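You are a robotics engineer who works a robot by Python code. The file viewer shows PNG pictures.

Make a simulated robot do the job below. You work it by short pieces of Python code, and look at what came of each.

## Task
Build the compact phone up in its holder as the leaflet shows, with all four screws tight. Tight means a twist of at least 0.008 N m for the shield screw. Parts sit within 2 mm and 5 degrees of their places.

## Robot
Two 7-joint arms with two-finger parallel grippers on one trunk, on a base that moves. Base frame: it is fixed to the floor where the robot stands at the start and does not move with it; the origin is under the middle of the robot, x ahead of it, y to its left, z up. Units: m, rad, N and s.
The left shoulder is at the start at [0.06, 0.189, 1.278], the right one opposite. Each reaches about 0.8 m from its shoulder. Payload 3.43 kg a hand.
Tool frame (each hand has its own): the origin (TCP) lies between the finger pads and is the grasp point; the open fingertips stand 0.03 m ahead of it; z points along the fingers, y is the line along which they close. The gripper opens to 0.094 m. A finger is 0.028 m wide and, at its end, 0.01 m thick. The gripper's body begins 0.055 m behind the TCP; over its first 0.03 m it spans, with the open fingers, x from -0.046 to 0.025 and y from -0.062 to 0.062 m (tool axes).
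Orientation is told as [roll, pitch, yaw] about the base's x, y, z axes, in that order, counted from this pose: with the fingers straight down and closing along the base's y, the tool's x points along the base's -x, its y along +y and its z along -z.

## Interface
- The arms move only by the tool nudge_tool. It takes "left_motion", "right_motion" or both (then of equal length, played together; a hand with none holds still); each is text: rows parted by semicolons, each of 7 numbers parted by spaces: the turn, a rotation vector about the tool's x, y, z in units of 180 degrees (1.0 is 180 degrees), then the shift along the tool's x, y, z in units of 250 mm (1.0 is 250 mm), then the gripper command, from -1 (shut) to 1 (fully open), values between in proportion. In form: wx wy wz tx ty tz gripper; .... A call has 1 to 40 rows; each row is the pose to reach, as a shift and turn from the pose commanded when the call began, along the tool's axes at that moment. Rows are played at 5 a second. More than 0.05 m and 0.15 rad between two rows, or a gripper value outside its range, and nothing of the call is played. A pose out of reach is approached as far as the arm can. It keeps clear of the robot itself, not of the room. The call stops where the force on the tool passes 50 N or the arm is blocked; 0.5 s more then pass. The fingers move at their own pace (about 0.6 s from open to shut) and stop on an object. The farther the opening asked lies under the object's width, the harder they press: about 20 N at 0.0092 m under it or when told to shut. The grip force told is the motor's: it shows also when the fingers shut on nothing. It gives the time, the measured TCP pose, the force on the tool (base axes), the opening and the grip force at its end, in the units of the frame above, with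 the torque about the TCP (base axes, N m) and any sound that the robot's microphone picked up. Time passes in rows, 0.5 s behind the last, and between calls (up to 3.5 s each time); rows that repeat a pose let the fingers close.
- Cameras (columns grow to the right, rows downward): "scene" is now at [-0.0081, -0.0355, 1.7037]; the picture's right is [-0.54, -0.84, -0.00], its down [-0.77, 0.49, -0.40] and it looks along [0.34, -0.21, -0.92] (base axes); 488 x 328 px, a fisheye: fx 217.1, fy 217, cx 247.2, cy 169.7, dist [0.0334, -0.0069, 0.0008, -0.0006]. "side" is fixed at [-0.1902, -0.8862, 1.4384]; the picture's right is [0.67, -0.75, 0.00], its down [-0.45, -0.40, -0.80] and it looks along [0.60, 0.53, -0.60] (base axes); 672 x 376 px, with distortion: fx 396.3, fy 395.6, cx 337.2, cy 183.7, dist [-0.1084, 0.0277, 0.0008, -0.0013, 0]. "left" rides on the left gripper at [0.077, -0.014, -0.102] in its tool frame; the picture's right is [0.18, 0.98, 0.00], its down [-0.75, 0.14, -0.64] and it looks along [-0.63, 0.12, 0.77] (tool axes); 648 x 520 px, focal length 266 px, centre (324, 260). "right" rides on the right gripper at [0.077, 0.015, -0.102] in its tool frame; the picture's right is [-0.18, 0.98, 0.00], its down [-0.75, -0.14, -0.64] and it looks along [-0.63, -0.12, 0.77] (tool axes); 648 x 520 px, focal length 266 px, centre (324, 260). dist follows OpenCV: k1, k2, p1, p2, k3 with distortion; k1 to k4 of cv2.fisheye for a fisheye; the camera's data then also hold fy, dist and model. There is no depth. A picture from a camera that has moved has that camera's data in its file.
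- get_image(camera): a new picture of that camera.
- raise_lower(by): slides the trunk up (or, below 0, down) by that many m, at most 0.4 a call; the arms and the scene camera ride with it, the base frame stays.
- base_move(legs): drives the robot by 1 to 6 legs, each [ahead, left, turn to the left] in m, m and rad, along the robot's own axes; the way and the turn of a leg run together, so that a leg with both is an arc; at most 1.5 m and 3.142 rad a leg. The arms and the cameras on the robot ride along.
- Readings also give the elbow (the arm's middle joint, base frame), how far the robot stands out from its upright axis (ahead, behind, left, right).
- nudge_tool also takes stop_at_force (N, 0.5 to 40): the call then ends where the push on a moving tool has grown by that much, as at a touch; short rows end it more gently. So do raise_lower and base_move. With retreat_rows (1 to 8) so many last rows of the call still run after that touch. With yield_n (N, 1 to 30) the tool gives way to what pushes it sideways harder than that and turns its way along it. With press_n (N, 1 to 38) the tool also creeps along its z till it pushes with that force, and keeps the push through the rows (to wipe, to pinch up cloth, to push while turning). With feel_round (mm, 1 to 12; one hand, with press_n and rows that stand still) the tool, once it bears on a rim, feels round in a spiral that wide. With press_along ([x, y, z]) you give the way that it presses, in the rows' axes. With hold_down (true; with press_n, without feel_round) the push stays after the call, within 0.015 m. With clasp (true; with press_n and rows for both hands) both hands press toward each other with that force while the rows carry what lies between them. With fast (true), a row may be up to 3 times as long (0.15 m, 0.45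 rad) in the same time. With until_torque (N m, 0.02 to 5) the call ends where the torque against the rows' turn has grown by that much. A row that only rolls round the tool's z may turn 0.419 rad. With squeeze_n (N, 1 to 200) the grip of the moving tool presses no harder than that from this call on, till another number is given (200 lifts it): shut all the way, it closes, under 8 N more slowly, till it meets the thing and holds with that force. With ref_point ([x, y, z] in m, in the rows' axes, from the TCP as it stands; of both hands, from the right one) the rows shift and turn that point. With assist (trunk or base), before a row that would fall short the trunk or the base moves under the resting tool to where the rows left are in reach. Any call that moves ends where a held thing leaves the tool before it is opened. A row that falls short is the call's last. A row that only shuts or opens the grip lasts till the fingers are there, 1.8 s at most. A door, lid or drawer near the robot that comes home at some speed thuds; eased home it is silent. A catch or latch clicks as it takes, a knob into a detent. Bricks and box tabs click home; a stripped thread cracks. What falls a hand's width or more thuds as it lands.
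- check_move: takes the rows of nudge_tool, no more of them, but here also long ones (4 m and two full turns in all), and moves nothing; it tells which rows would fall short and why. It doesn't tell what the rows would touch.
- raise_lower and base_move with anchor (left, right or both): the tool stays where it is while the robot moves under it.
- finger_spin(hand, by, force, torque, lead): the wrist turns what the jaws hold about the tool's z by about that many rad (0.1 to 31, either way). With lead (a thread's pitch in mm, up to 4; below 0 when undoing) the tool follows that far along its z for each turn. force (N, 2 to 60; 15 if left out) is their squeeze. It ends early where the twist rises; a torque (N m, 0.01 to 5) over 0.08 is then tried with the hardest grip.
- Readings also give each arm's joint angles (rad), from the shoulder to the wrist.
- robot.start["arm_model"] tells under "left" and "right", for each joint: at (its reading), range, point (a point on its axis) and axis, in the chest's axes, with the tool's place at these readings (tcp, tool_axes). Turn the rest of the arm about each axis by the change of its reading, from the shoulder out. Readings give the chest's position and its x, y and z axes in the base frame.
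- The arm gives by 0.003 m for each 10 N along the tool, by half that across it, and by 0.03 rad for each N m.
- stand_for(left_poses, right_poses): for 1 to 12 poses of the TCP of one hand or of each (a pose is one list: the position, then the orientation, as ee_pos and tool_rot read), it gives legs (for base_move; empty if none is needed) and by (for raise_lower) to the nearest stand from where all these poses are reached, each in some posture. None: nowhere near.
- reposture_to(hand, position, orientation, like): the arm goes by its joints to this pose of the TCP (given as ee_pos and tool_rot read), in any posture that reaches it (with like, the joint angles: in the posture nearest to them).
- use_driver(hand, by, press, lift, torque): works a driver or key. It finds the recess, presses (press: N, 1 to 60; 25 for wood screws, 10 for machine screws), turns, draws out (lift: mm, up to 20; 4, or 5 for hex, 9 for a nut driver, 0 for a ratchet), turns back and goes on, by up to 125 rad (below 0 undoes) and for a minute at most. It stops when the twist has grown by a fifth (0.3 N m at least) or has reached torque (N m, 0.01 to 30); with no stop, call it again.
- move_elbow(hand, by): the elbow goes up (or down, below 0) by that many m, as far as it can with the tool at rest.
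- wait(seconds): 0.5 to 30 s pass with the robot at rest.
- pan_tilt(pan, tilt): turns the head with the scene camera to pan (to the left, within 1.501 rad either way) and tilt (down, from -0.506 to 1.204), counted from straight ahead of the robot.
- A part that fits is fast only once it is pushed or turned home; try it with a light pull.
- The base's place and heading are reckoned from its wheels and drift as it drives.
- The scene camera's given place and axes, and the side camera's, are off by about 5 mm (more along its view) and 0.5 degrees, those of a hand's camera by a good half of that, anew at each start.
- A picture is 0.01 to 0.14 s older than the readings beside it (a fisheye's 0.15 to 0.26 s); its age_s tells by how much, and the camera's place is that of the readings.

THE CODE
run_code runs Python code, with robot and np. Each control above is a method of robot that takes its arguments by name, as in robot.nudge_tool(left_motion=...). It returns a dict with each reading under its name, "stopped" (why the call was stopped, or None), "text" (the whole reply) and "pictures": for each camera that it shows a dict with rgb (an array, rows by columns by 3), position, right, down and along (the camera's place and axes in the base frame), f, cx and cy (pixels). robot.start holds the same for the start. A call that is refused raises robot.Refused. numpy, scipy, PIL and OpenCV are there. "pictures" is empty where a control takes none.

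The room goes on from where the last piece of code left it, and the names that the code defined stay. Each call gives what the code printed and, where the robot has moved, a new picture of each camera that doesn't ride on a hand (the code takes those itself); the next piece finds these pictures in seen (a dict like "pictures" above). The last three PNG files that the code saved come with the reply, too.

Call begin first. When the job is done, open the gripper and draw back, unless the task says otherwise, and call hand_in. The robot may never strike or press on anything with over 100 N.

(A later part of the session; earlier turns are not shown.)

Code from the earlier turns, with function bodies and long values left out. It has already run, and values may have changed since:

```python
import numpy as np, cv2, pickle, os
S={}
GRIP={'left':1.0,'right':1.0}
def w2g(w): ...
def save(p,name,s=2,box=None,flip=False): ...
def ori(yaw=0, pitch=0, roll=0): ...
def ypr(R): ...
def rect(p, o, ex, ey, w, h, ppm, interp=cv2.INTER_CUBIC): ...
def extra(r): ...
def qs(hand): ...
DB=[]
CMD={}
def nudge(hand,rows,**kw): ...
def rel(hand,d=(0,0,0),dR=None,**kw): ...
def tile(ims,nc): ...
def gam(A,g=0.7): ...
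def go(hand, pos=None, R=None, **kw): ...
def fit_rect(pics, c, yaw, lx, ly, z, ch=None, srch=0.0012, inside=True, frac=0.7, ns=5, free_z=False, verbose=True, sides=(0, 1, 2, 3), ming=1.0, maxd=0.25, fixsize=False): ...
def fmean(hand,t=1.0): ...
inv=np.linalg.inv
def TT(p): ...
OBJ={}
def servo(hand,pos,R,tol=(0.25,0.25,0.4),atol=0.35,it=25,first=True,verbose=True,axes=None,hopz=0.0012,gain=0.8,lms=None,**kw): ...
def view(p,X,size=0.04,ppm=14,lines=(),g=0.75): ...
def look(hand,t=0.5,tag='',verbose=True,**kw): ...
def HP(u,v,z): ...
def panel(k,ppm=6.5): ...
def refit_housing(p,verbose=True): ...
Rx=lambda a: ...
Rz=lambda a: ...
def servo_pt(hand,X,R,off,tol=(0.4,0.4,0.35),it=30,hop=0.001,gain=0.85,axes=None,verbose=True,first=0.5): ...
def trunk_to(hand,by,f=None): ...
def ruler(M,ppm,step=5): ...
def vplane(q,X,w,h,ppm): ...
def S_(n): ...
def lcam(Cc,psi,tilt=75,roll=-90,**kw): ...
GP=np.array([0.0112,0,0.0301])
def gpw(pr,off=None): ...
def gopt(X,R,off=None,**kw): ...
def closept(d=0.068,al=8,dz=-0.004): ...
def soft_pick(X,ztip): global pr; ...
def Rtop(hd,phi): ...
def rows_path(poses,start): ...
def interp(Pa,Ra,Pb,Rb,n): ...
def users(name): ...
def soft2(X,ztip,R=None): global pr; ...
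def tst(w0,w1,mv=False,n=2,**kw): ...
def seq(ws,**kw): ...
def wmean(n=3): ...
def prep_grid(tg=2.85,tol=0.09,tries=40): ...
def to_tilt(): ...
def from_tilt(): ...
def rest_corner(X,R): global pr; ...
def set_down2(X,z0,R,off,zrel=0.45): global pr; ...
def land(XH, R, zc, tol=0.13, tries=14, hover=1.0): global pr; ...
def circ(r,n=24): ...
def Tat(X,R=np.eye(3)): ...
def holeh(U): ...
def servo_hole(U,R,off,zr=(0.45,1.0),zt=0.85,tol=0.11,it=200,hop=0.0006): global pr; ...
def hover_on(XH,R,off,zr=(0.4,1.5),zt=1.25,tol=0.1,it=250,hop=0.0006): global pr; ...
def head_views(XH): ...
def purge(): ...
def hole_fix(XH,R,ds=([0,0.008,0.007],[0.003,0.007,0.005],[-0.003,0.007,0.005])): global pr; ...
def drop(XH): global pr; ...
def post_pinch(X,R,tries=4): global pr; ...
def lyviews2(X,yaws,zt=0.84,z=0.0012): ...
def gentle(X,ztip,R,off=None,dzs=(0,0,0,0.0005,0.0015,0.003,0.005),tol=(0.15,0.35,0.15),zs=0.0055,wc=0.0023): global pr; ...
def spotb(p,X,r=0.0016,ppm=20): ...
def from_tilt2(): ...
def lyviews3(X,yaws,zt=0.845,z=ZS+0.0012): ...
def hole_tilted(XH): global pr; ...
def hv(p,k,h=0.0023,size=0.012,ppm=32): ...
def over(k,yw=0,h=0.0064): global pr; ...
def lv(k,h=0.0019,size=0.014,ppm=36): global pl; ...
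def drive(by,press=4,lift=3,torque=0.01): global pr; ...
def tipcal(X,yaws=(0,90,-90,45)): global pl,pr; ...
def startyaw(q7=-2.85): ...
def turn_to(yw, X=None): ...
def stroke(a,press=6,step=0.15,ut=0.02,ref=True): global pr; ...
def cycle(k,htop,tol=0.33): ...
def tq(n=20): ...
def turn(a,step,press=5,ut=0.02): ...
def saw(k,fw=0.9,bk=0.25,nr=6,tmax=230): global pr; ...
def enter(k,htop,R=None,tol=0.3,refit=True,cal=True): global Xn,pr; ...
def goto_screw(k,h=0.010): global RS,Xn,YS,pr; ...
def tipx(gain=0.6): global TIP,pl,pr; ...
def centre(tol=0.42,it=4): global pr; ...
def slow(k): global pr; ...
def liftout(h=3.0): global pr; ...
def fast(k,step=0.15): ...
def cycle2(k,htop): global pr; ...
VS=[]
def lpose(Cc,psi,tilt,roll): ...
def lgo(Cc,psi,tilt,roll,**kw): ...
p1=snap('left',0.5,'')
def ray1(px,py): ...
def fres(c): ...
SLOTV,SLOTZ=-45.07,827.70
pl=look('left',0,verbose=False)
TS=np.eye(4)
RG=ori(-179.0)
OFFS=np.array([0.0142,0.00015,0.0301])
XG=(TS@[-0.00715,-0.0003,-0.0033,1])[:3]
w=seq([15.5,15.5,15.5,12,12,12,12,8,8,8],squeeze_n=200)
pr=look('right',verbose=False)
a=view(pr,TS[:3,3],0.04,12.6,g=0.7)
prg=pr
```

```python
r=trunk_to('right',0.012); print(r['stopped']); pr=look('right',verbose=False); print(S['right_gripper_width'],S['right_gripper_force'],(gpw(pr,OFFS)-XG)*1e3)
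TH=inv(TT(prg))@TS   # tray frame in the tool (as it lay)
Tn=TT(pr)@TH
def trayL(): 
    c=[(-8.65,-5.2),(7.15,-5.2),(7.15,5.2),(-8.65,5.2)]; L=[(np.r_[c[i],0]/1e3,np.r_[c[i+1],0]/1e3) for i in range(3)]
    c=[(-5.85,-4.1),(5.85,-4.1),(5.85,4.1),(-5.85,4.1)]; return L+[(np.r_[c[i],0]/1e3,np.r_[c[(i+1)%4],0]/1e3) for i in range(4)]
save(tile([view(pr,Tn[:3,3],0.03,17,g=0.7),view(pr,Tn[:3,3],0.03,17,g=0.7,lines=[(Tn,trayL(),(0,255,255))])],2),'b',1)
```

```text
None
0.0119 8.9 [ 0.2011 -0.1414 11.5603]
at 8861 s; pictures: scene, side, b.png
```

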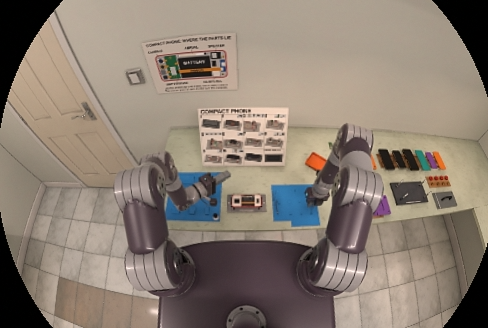

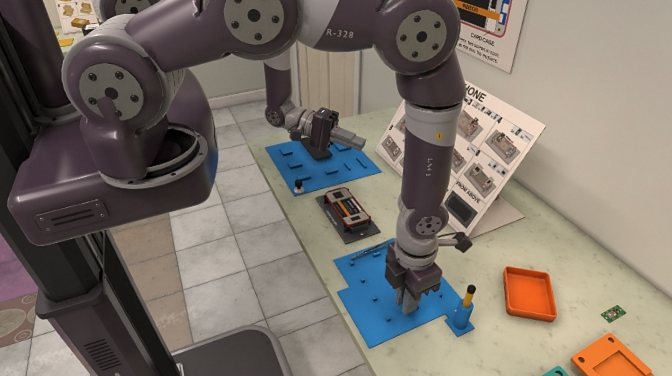

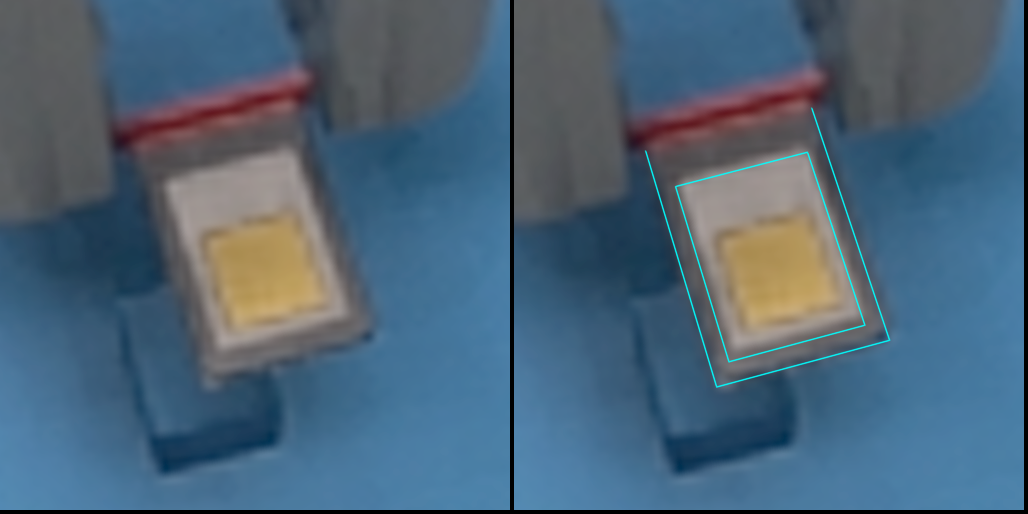

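```python
rel('right',[0,0,0.03],quiet=True,step=0.006); go('right',(0.40,-0.24,0.93),ori(-179),quiet=True,step=0.012)
go('right',(0.40,-0.22,0.94),ori(-60),quiet=True,astep=0.1); go('right',(0.40,-0.12,0.955),ori(37),quiet=True,astep=0.1,step=0.012); pr=look('right',verbose=False); print(S['right_gripper_width'],S['right_gripper_force'])
pl=lcam((0.36,0.09,0.93),-55,tilt=80,step=0.01)
OT=TH[:3,3].copy(); print(OT)
XCU,hd=closept(d=0.066,al=2,dz=0.0); print(XCU,hd)
RV=ori(hd+90)
gopt(XCU+[0,-0.05,0],RV,off=OT,step=0.012,quiet=True); gopt(XCU,RV,off=OT,step=0.004,stop_at_force=3,quiet=True)
pr=look('right',verbose=False); pl=look('left',0,verbose=False); Tn=TT(pr)@TH
A,ex=vplane(pl,Tn[:3,3],0.036,0.016,40); save(ruler(gam(A,0.6),40,1),'b',1); print(pl['position'],Tn[:3,3],ex,Tn[:3,0],pr['sd']*1e3,pl['sd']*1e3)
```

```text
0.0119 8.8
[0.0212 0.0002 0.0266]
[0.4032 0.0356 0.9281] -53.00892114584864
[0.3638 0.0893 0.9282] [0.403  0.0332 0.9299] [-0.8204 -0.5718  0.    ] [-0.8023 -0.5969 -0.0026] [0.0923 0.0911 0.0651] [0.104  0.0699 0.0861]
at 8882 s; pictures: scene, side, b.png
```

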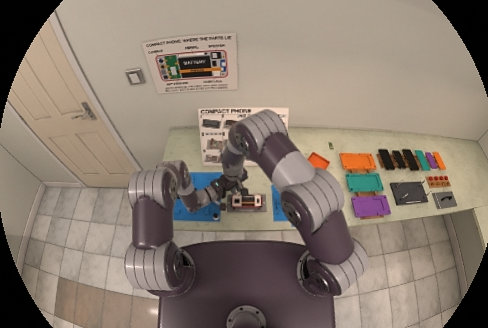

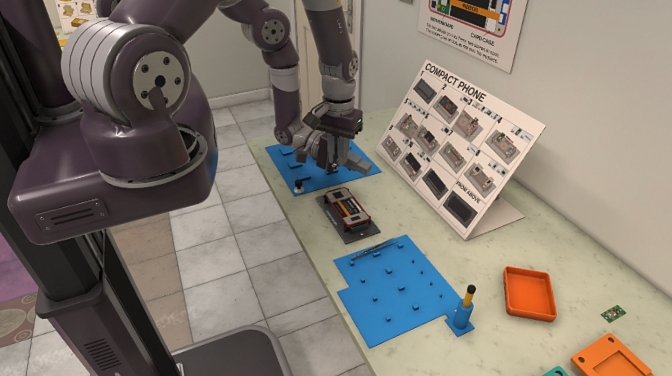

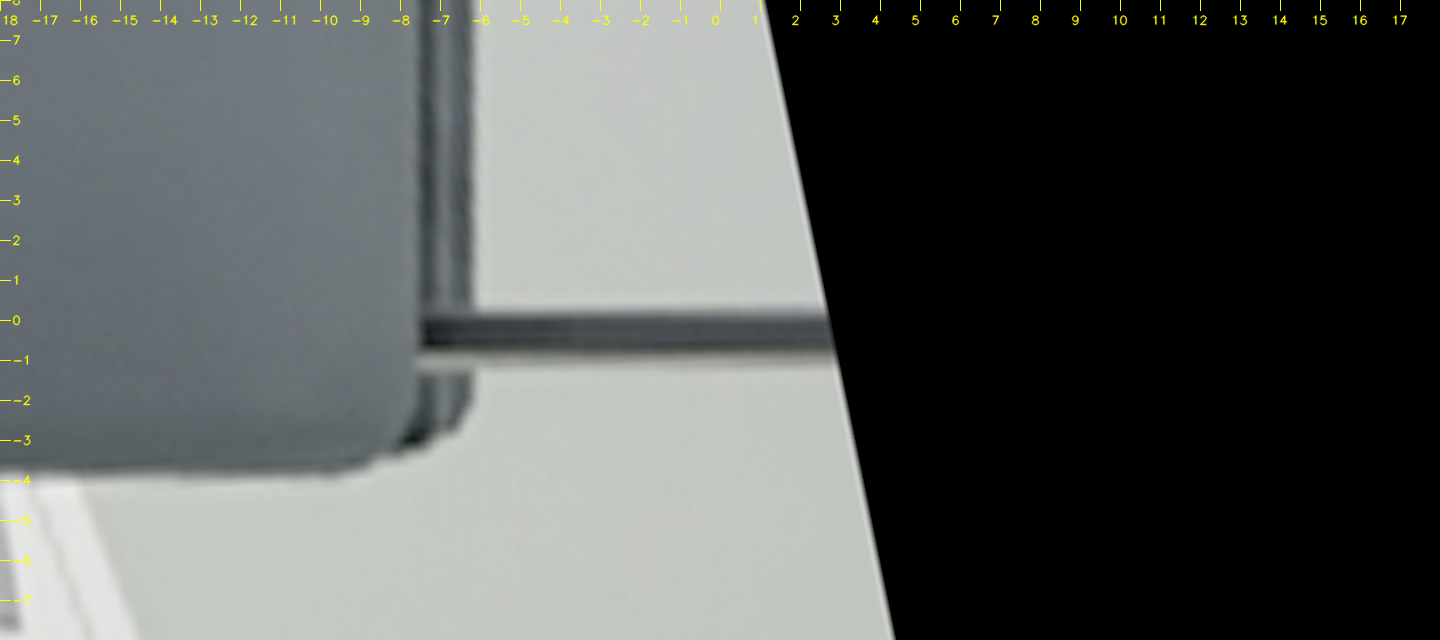

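```python
ims=[];CU=[]
XCU,hd=closept(d=0.066,al=7,dz=0.0005)
for yw,w in ((hd,0.022),(hd-90,0.03)):
    gopt(XCU,ori(yw),off=OT,step=0.004,stop_at_force=4,quiet=True)
    pr=look('right',verbose=False); pl=look('left',0,verbose=False); Tn=TT(pr)@TH; CU.append((pr,pl))
    Xc=(Tn@[0.00715,0,0,1])[:3] if w<0.025 else Tn[:3,3]
    A,ex=vplane(pl,Xc,0.03,0.010,48); ims.append(ruler(gam(A,0.6),48,1)); print(np.round((pl['position']-Xc)*1e3,2),ex,Tn[:3,0],Tn[:3,1],pr['sd']*1e3,pl['sd']*1e3)
save(np.vstack(ims),'b',1)
```

```text
[-39.36  43.13   0.5 ] [-0.7386 -0.6741  0.    ] [-0.667   0.7451 -0.0047] [-0.7451 -0.667   0.0033] [0.1118 0.1105 0.1018] [0.1044 0.0699 0.0852]
[-44.63  48.15  -1.11] [-0.7334 -0.6798  0.    ] [ 0.7432  0.6691 -0.0049] [-0.6691  0.7432 -0.0015] [0.1092 0.0988 0.0582] [0.1021 0.0706 0.0839]
at 8890 s; pictures: scene, side, b.png
```

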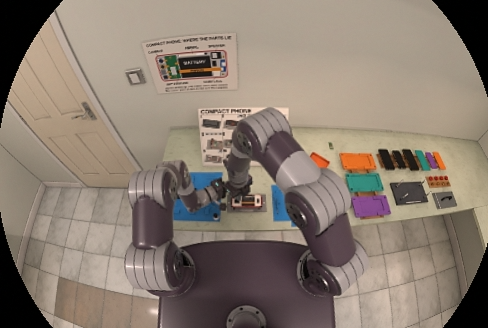

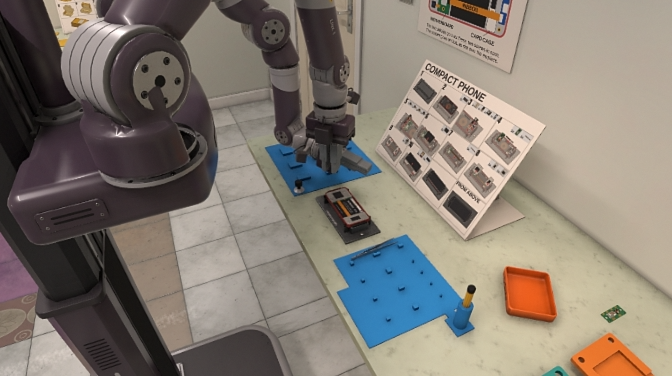

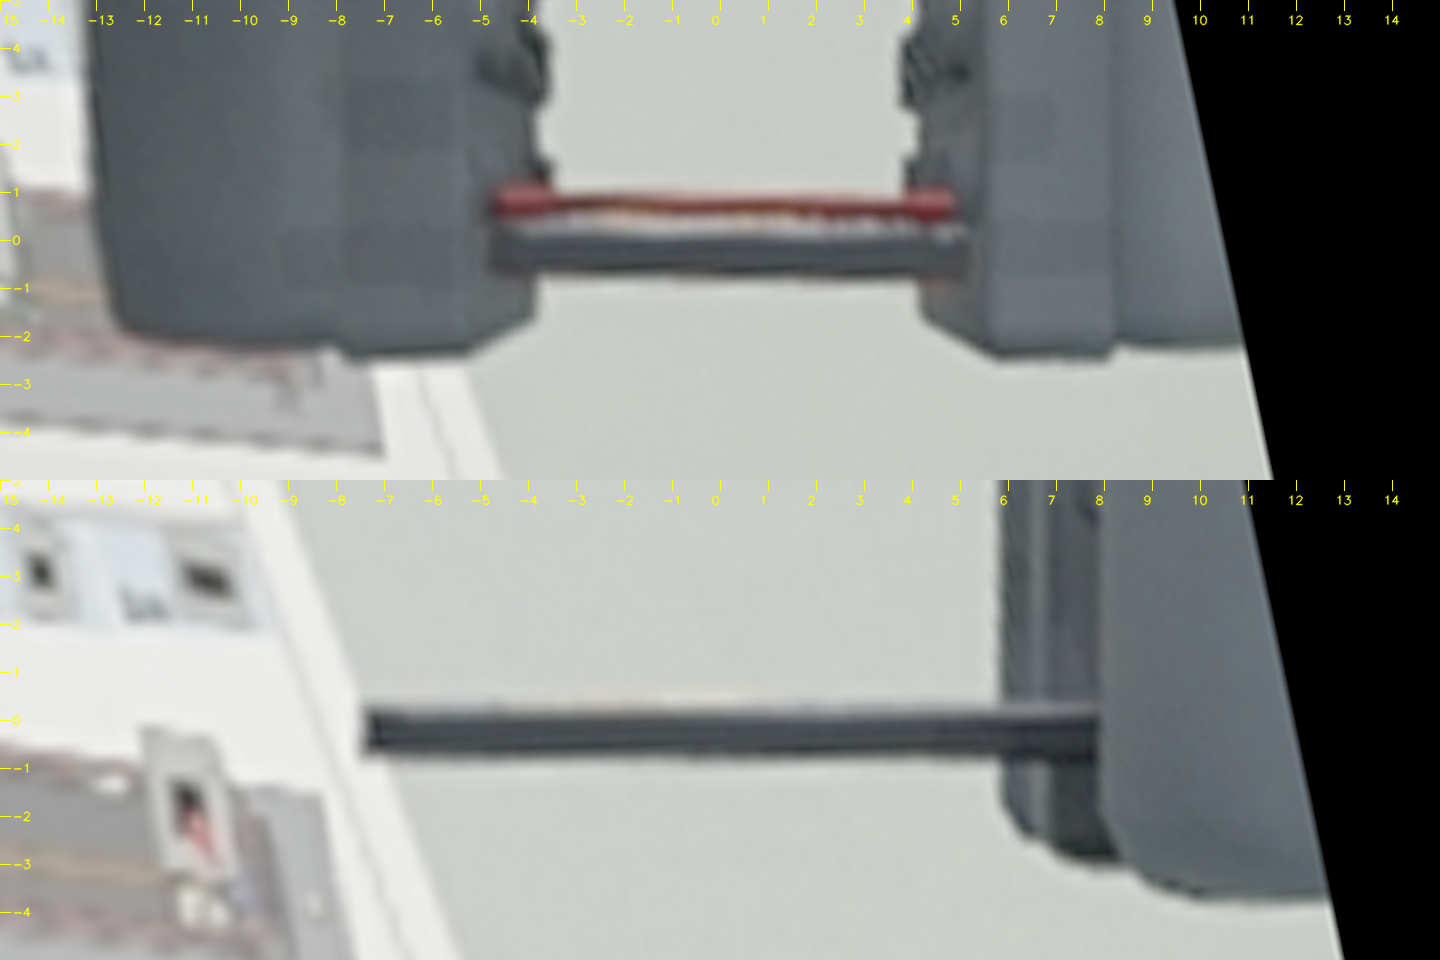

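```python
NOSE=(TH@[0.00685,0.00015,-0.0003,1])[:3]; THR=TH[:3,:3]@Rz(0.2)@Rx(-1.1); print(NOSE)
gopt(gpw(pr,OT)+[0,-0.08,0],ori(hd-90),off=OT,step=0.012,quiet=True)
for yw in (-20,90,180): go('right',(0.37,-0.075,0.945),ori(yw),quiet=True,astep=0.1,step=0.012)
go('right',(0.372,-0.05,0.895),ori(180),quiet=True,step=0.008)
pr=look('right',verbose=False); refit_housing(pr); print(qs('right'),S['right_gripper_width'],S['right_gripper_force'])
def HS(du,dv=0,dz=0): return HP(-29.3+du,SLOTV+dv,SLOTZ-825.8+dz)
def RIf(): return OBJ['housing']['T'][:3,:3]@THR.T
RI=RIf(); print(ypr(RI))
gopt(HS(-6,0,12),RI,off=NOSE,step=0.005,quiet=True,stop_at_force=3)
pl=lcam((0.36,0.08,0.93),-72,tilt=80,step=0.008,stop_at_force=4); pl=lcam((0.356,0.068,0.914),-75,tilt=80,step=0.004,stop_at_force=3); print(pl['position'],pl['sd']*1e3)
pr=look('right',verbose=False); print((gpw(pr,NOSE)-HS(0))*1e3,pr['sd']*1e3)
save(np.hstack([pl['rgb'],pr['rgb']]),'c',1); save(view(pl,HS(0,0,3),0.05,16,g=0.6),'b',1)
```

```text
[0.0281 0.0001 0.027 ]
  housing xyz [419.14  -1.57 825.8 ] rx 0.00 ry 0.00 yaw -0.02 n 26
[-0.415  0.866  0.637  1.55   0.016  0.087 -2.74 ] 0.0119 8.9
[-179.85   -0.25   -1.07]
[0.363  0.0657 0.9122] [0.0424 0.0785 0.0737]
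[-5.9157  0.9364 11.2342] [0.0844 0.0641 0.0853]
at 8916 s; pictures: scene, side, c.png, b.png
```

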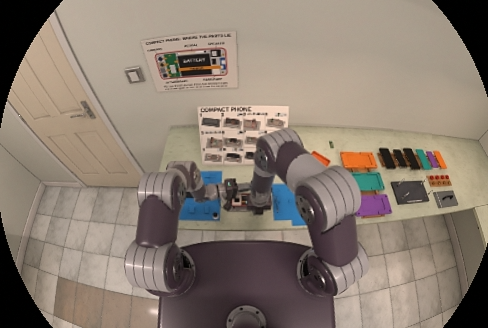

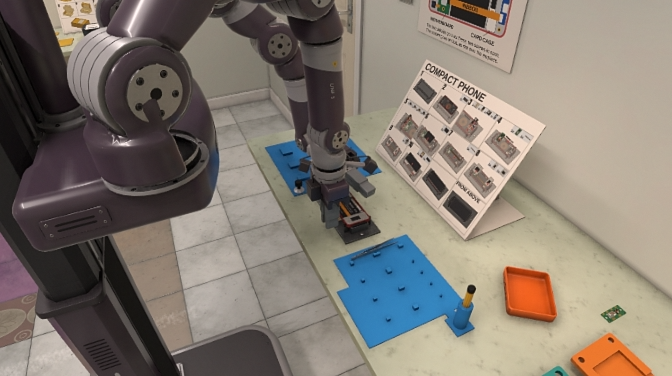

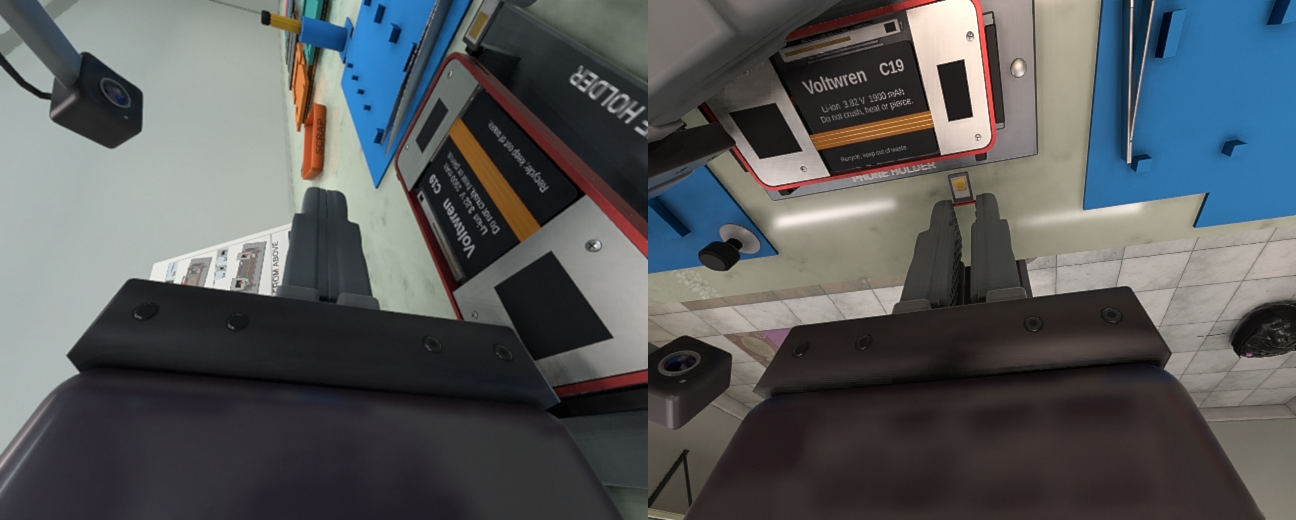

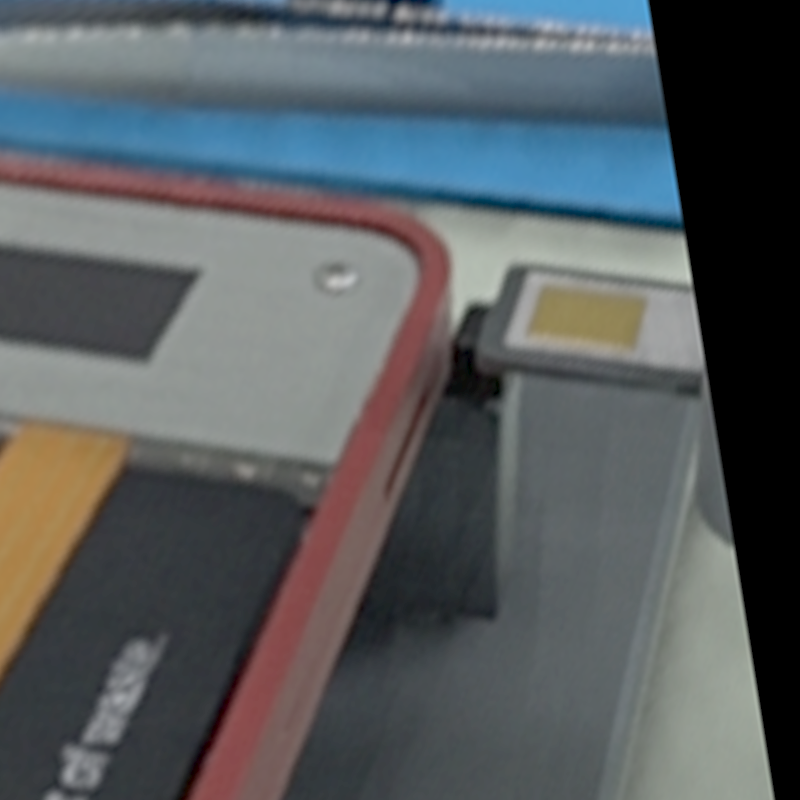

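```python
def slotL():
    c=[(-5.6,-0.83),(5.6,-0.83),(5.6,0.83),(-5.6,0.83)]; return [(np.r_[0,c[i]]/1e3,np.r_[0,c[(i+1)%4]]/1e3) for i in range(4)]
def noseL():
    c=[(-5.0,-0.47),(5.0,-0.47),(5.0,0.47),(-5.0,0.47)]; L=[(np.r_[0,c[i]]/1e3,np.r_[0,c[(i+1)%4]]/1e3) for i in range(4)]
    return L+[(np.r_[0,c[i]]/1e3,np.r_[-8,c[i]]/1e3) for i in (1,2,3)]
def sv(size=0.022,ppm=32):
    global pl
    pl=look('left',0,verbose=False); Ts=OBJ['housing']['T'].copy(); Ts[:3,3]=HS(0); Tn=np.eye(4); Tn[:3,:3]=TT(pr)[:3,:3]@THR; Tn[:3,3]=gpw(pr,NOSE)
    return np.hstack([view(pl,HS(-3),size,ppm,g=0.55),view(pl,HS(-3),size,ppm,g=0.55,lines=[(Ts,slotL(),(0,255,255)),(Tn,noseL(),(255,255,0))])])
def ne(): return OBJ['housing']['T'][:3,:3].T@(gpw(pr,NOSE)-HS(0))*1e3
gopt(HS(-4,0,1),RI,off=NOSE,step=0.002,quiet=True,stop_at_force=2)
pr=look('right',verbose=False); refit_housing(pr); RI=RIf()
pr=servo('right',HS(-2.5)-RI@NOSE,RI,tol=(0.7,0.3,0.25),atol=0.25,hopz=0.0008); print(ne()); refit_housing(pr); print(ne())
save(sv(),'b',1); Tn=np.eye(4); Tn[:3,:3]=TT(pr)[:3,:3]@THR; Tn[:3,3]=gpw(pr,NOSE)
save(view(pr,HS(-4),0.04,18,g=0.7,lines=[(Tn,noseL(),(255,255,0))]),'c',1)
```

```text
housing xyz [419.07  -1.22 825.8 ] rx 0.00 ry 0.00 yaw -0.04 n 26
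  servo right it 7 ok err mm [-0.14  0.06  0.17] deg [ 0.03 -0.14 -0.03] sd [0.07 0.06 0.08] id 6229 F [-0.7 -0.7 -0.2]
[-2.5741  0.061   0.2376]
  housing xyz [419.    -1.42 825.8 ] rx 0.00 ry 0.00 yaw -0.04 n 26
[-2.4904  0.2531  0.2376]
at 8923 s; pictures: scene, side, b.png, c.png
```

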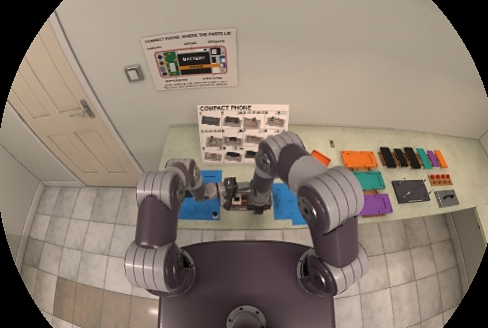

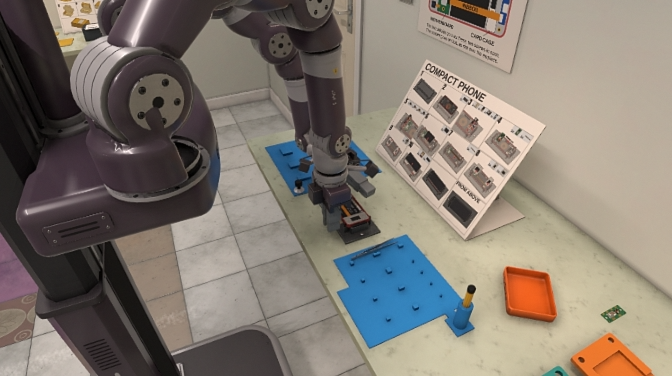

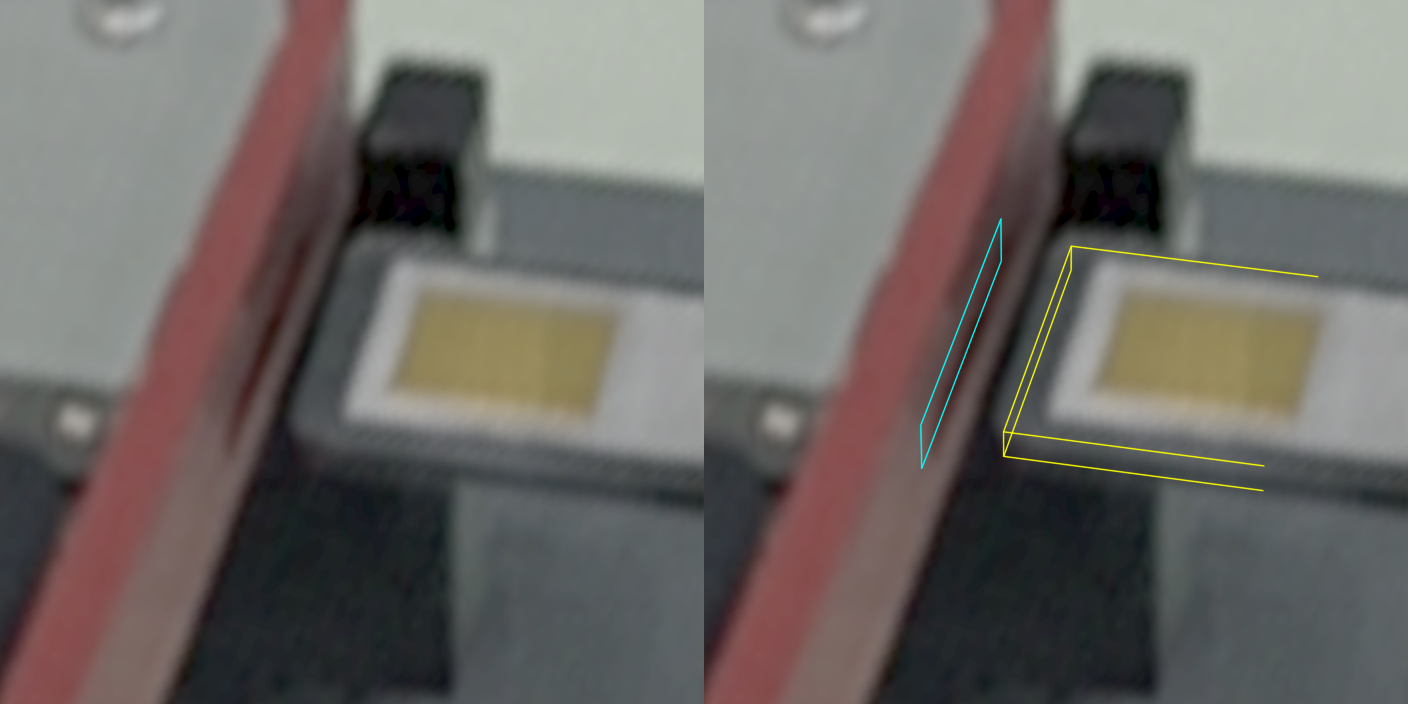

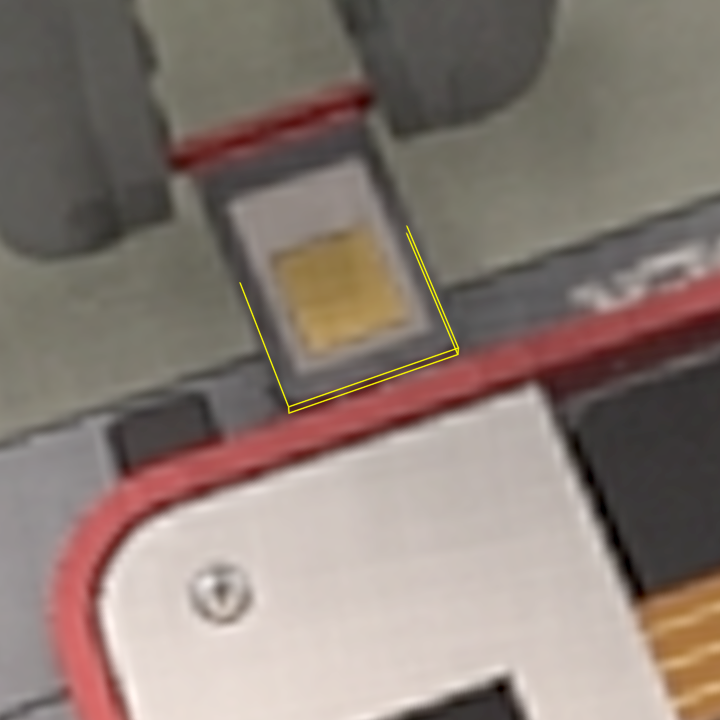

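```python
def peck(du=1.8,dv=0,dz=0.1,f=1.5):
    global pr
    c,Rc=CMD['right']; e=ne(); Rh=OBJ['housing']['T'][:3,:3]; rows=[]
    n=int(np.ceil((du-e[0])/0.35))
    for i in range(1,n+1):
        d=np.r_[(du-e[0])*i/n,dv-e[1],dz-e[2]]/1e3; rows.append(np.r_[0,0,0,Rc.T@(Rh@d)/0.25,GRIP['right']])
    r=nudge('right',rows,stop_at_force=f); F=fmean('right',0.6); pr=look('right',0,verbose=False)
    print('  peck',np.round(ne(),2),'F',np.round(F,2),bool(r['stopped']),'w',S['right_gripper_width'],[x for x in extra(r) if 'force on the tool' not in x]); return r,F
r,F=peck(dz=0.15)
save(sv(),'b',1)
```

```text
peck [ 0.96  0.24 -0.38] F [ 0.1   0.23 -0.21] False w 0.0119 []
at 8927 s; pictures: scene, side, b.png
```

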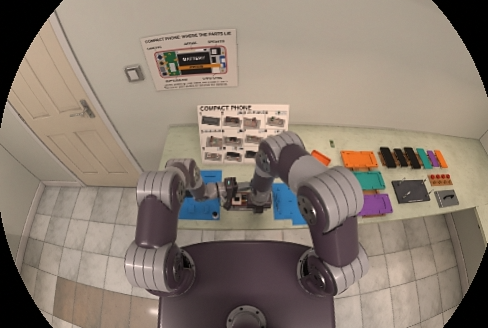

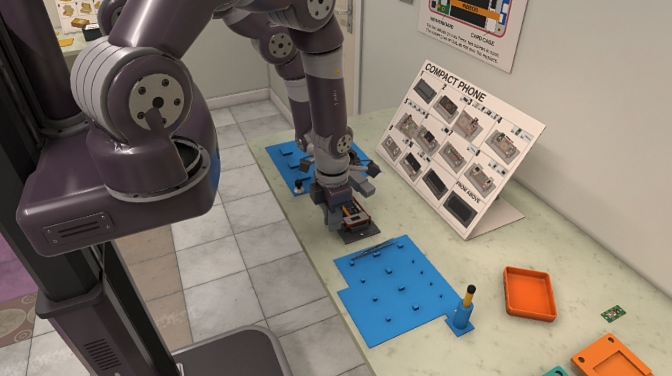

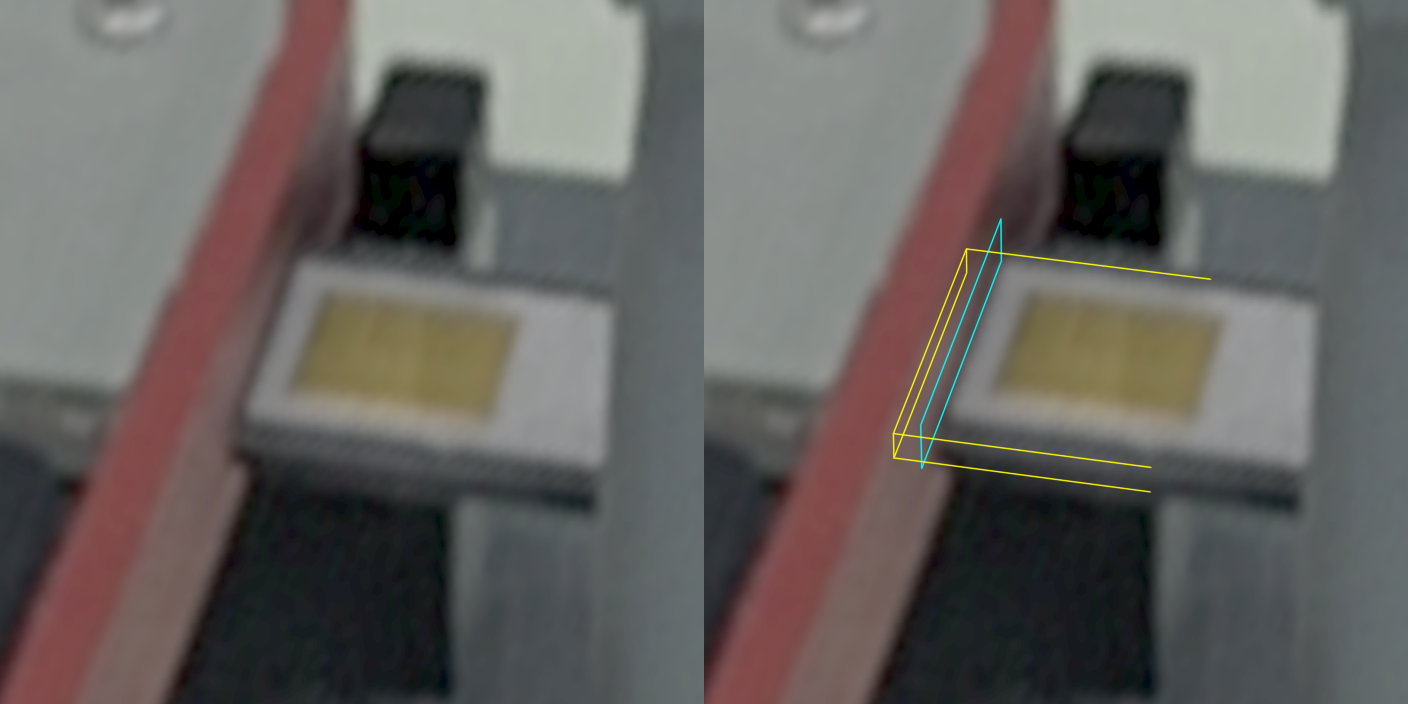

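```python
r,F=peck(du=4.8,dz=0.3,f=2); a=sv()[:,:704]
if not r['stopped']: r,F=peck(du=8.7,dz=0.3,f=2)
save(np.hstack([a,sv()[:,:704]]),'b',1); save(view(pr,HS(-4),0.04,18,g=0.7),'c',1)
```

```text
peck [ 2.39  0.39 -0.07] F [ 0.15 -0.02 -0.96] True w 0.0119 []
at 8929 s; pictures: scene, side, b.png, c.png
```

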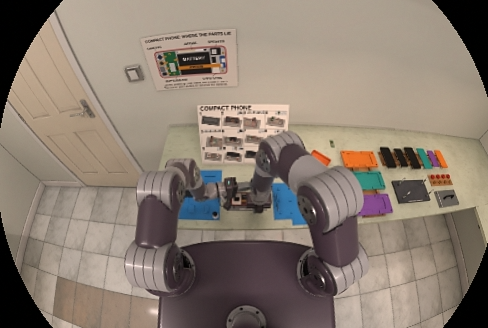

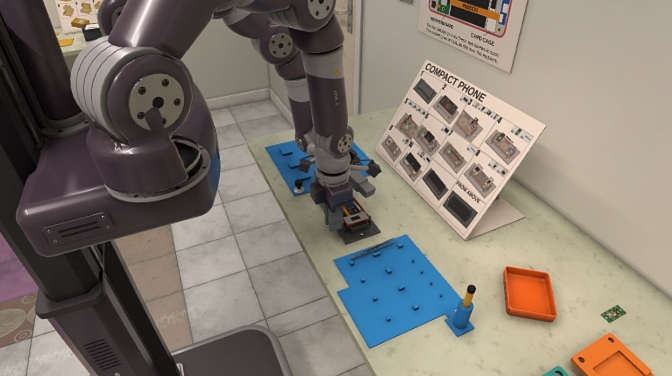

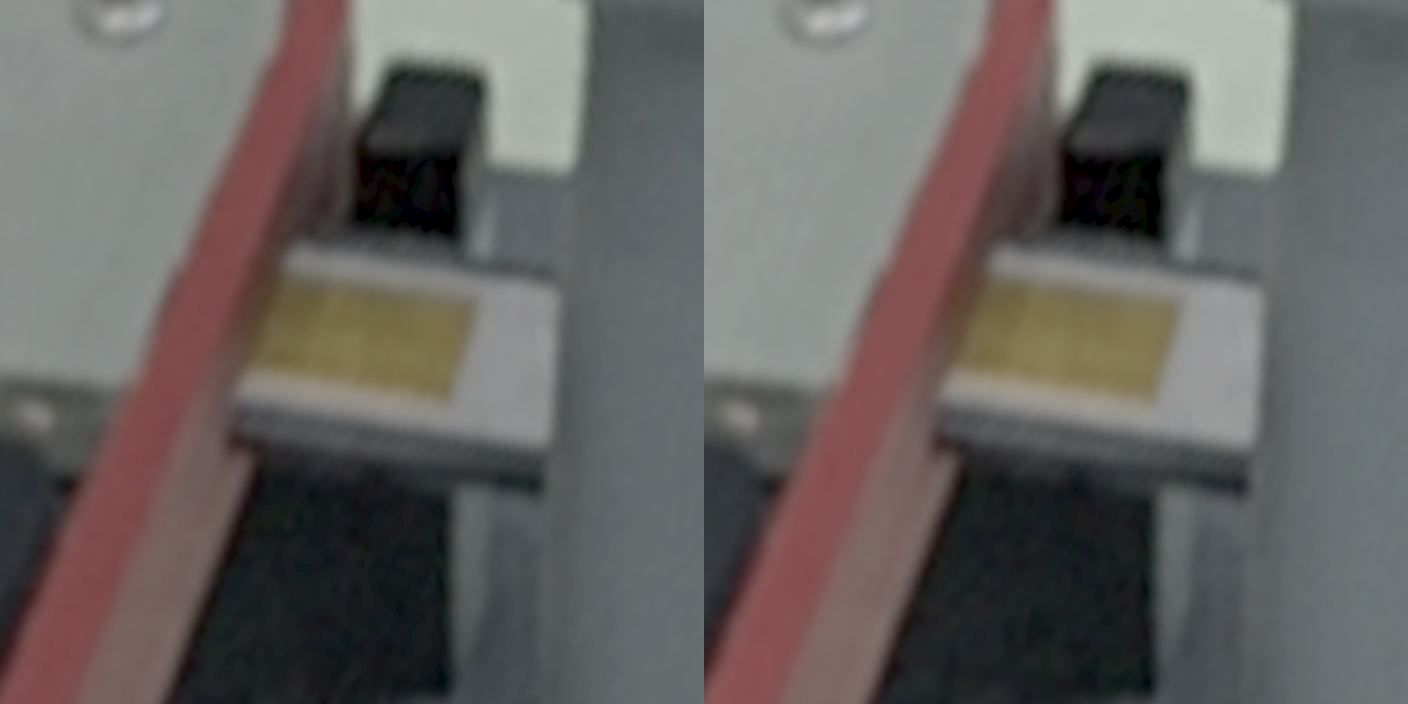

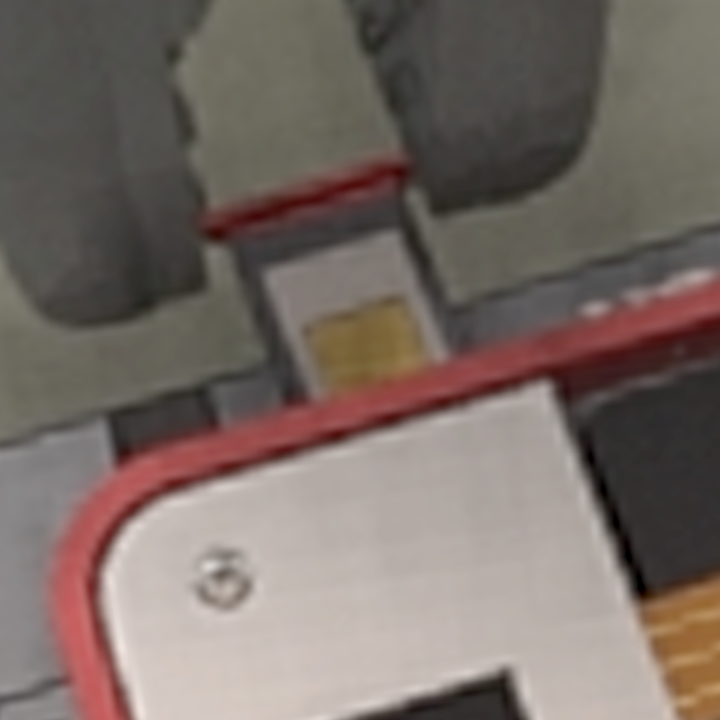

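```python
r,F=peck(du=4.8,dv=0.15,dz=-0.3,f=2); a=sv()[:,:704]
if not r['stopped']: r,F=peck(du=8.7,dv=0.15,dz=-0.3+np.clip(F[2]*0.2,-0.3,0.3),f=2)
save(np.hstack([a,sv()[:,:704]]),'b',1)
```

```text
peck [2.44 0.2  0.09] F [-0.27 -0.18 -0.41] True w 0.0119 []
at 8932 s; pictures: scene, side, b.png
```

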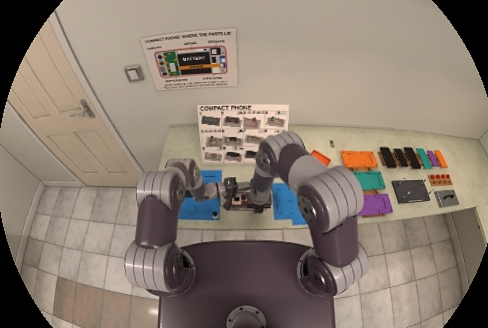

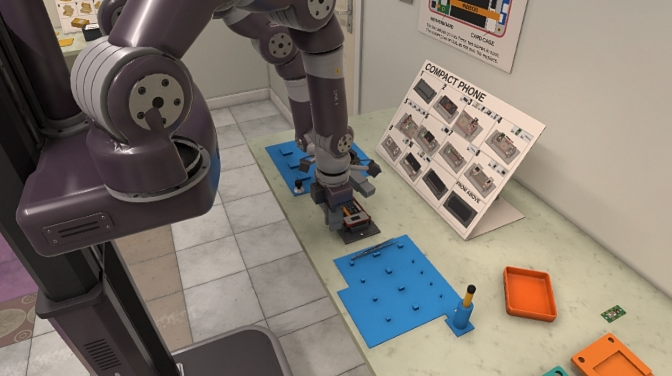

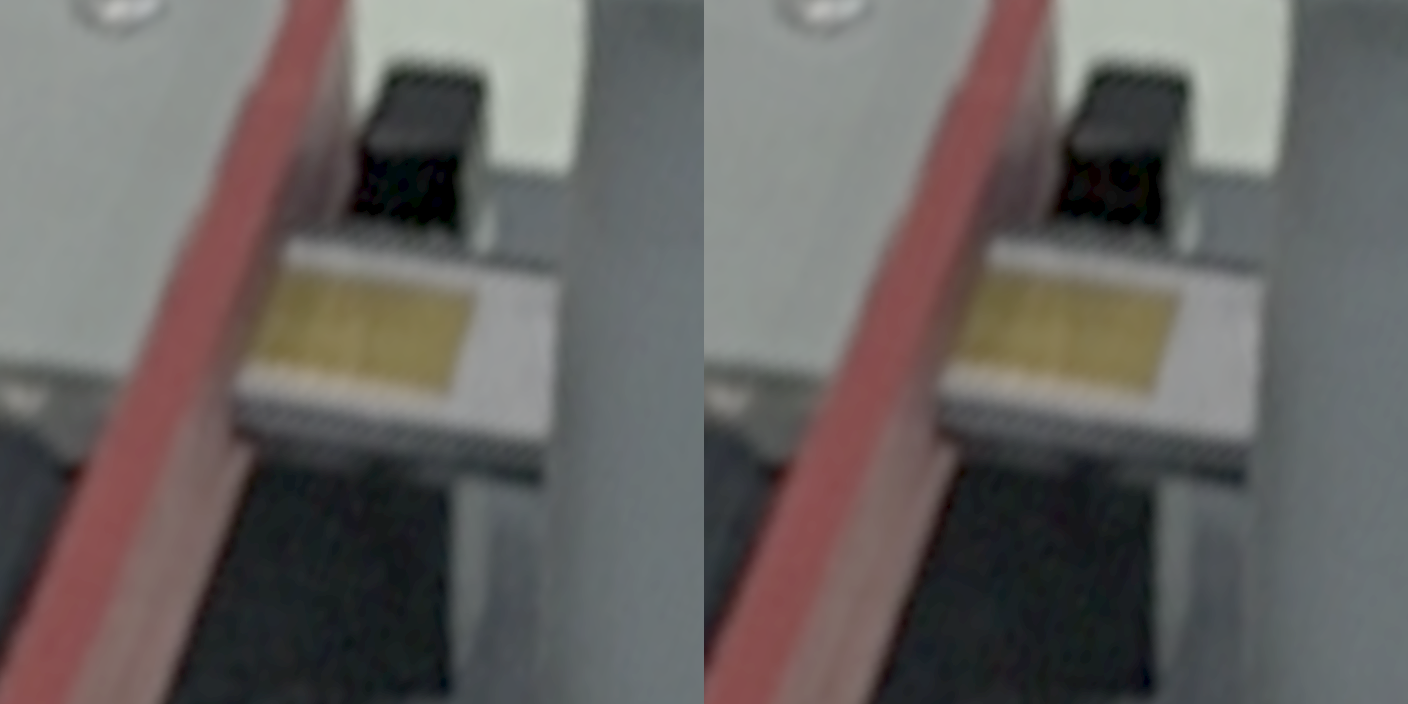

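```python
pr=servo_pt('right',HS(1.6,0.15,-0.6),RI,NOSE,tol=(0.6,0.35,0.2),it=15,hop=0,first=0,gain=0.7); print(ne(),fmean('right',0.6)); a=sv()[:,:704]
r,F=peck(du=4.8,dv=0.15,dz=-0.5,f=2)
save(np.hstack([a,sv()[:,:704]]),'b',1)
```

```text
servo_pt it 10 ok err [-0.28  0.16  0.02] F [-0.5 -0.2 -0.6]
[ 1.3158  0.311  -0.5772] [ 0.1723 -0.0449 -0.5   ]
  peck [ 2.72  0.98 -0.99] F [-0.14 -0.83 -0.15] True w 0.0119 []
at 8939 s; pictures: scene, side, b.png
```

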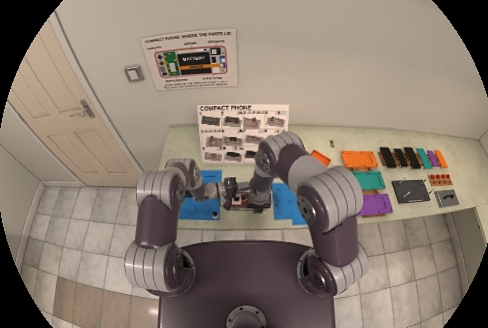

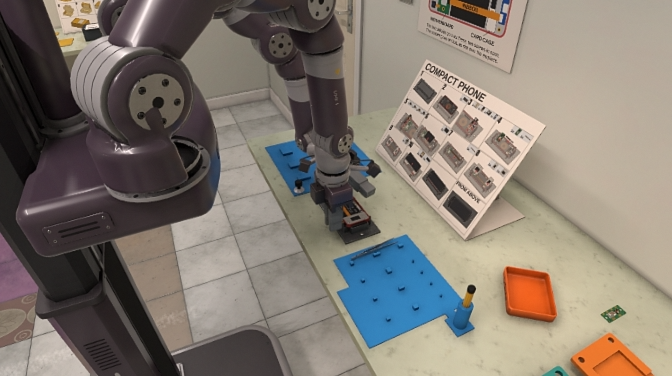

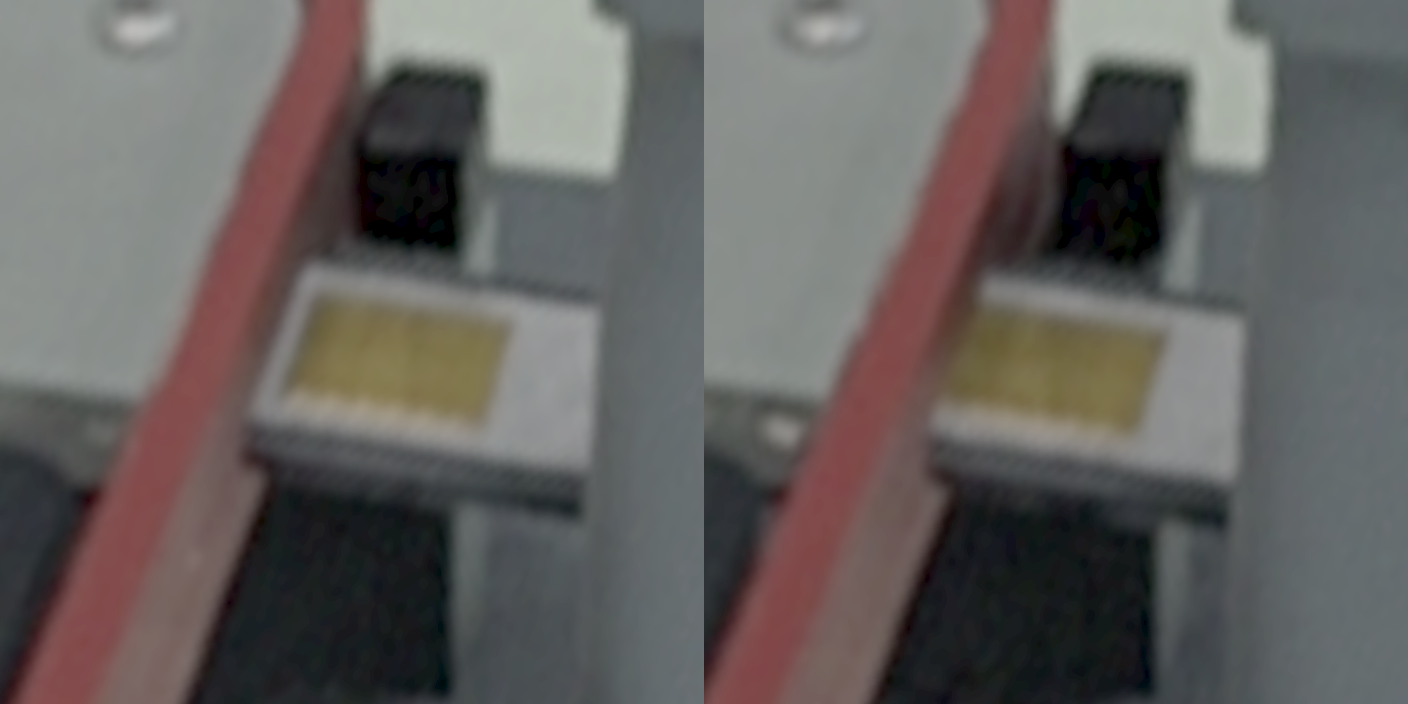

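```python
W2=rect(p1,np.array([0.3897,-0.0482,0.8225]),np.array([0,-1.,0]),np.array([0,0,-1.]),0.016,0.005,90).astype(float)
A=np.clip(W2/60,0,1)**0.7*255
print(list(OBJ.keys())); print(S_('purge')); print(sum(1 for p in DB if p is not None and 'rgb' in p and p['rgb'] is not None))
print([(p['id'],p.get('tag'),p['cam'],round(p['time'])) for p in DB if p is not None and p.get('rgb') is not None and p['time']<5000][:400:4])
save(np.vstack([A.astype(np.uint8),gam(W2.astype(np.uint8),0.5)]),'b',1); save(tile([panel(2),panel(3)],2),'c',1)
```

```text
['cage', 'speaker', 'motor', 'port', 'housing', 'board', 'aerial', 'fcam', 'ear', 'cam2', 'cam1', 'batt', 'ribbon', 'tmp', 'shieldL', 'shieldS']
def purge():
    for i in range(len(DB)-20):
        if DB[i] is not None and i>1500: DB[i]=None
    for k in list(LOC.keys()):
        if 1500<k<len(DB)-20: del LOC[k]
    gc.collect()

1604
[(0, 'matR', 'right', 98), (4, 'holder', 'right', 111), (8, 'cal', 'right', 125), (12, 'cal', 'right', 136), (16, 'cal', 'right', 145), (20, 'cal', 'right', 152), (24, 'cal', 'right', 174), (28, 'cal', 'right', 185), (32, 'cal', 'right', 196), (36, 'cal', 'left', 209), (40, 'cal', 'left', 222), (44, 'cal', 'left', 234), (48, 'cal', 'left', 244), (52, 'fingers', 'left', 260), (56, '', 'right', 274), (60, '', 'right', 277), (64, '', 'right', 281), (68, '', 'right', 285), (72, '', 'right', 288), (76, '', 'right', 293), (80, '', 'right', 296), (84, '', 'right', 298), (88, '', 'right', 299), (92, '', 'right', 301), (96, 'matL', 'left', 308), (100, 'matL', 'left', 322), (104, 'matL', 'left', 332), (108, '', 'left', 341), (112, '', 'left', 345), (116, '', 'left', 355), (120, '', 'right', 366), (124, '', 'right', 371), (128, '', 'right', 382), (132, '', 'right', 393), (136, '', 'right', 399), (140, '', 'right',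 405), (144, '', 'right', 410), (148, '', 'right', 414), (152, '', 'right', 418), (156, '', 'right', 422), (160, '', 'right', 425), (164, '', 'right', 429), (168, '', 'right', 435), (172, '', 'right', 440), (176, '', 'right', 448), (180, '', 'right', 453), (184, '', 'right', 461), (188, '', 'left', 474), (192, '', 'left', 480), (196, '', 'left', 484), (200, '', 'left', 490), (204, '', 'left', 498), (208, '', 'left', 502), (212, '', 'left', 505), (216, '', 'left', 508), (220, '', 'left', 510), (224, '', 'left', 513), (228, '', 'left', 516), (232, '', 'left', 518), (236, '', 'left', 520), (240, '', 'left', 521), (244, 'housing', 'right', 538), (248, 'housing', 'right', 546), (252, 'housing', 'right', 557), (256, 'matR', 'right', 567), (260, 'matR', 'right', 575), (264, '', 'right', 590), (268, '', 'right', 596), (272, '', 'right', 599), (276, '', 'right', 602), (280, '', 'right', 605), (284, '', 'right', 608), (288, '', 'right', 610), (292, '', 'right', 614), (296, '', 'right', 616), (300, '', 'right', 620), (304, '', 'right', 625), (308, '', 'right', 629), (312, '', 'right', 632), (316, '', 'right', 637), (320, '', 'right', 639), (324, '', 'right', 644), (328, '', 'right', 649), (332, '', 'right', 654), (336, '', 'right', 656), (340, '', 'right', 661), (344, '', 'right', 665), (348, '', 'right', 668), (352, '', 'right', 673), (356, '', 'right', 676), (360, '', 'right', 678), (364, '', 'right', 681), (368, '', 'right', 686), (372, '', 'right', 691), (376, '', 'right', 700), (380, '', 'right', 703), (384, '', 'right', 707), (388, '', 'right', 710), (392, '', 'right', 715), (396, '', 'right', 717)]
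at 8939 s; pictures: b.png, c.png
```

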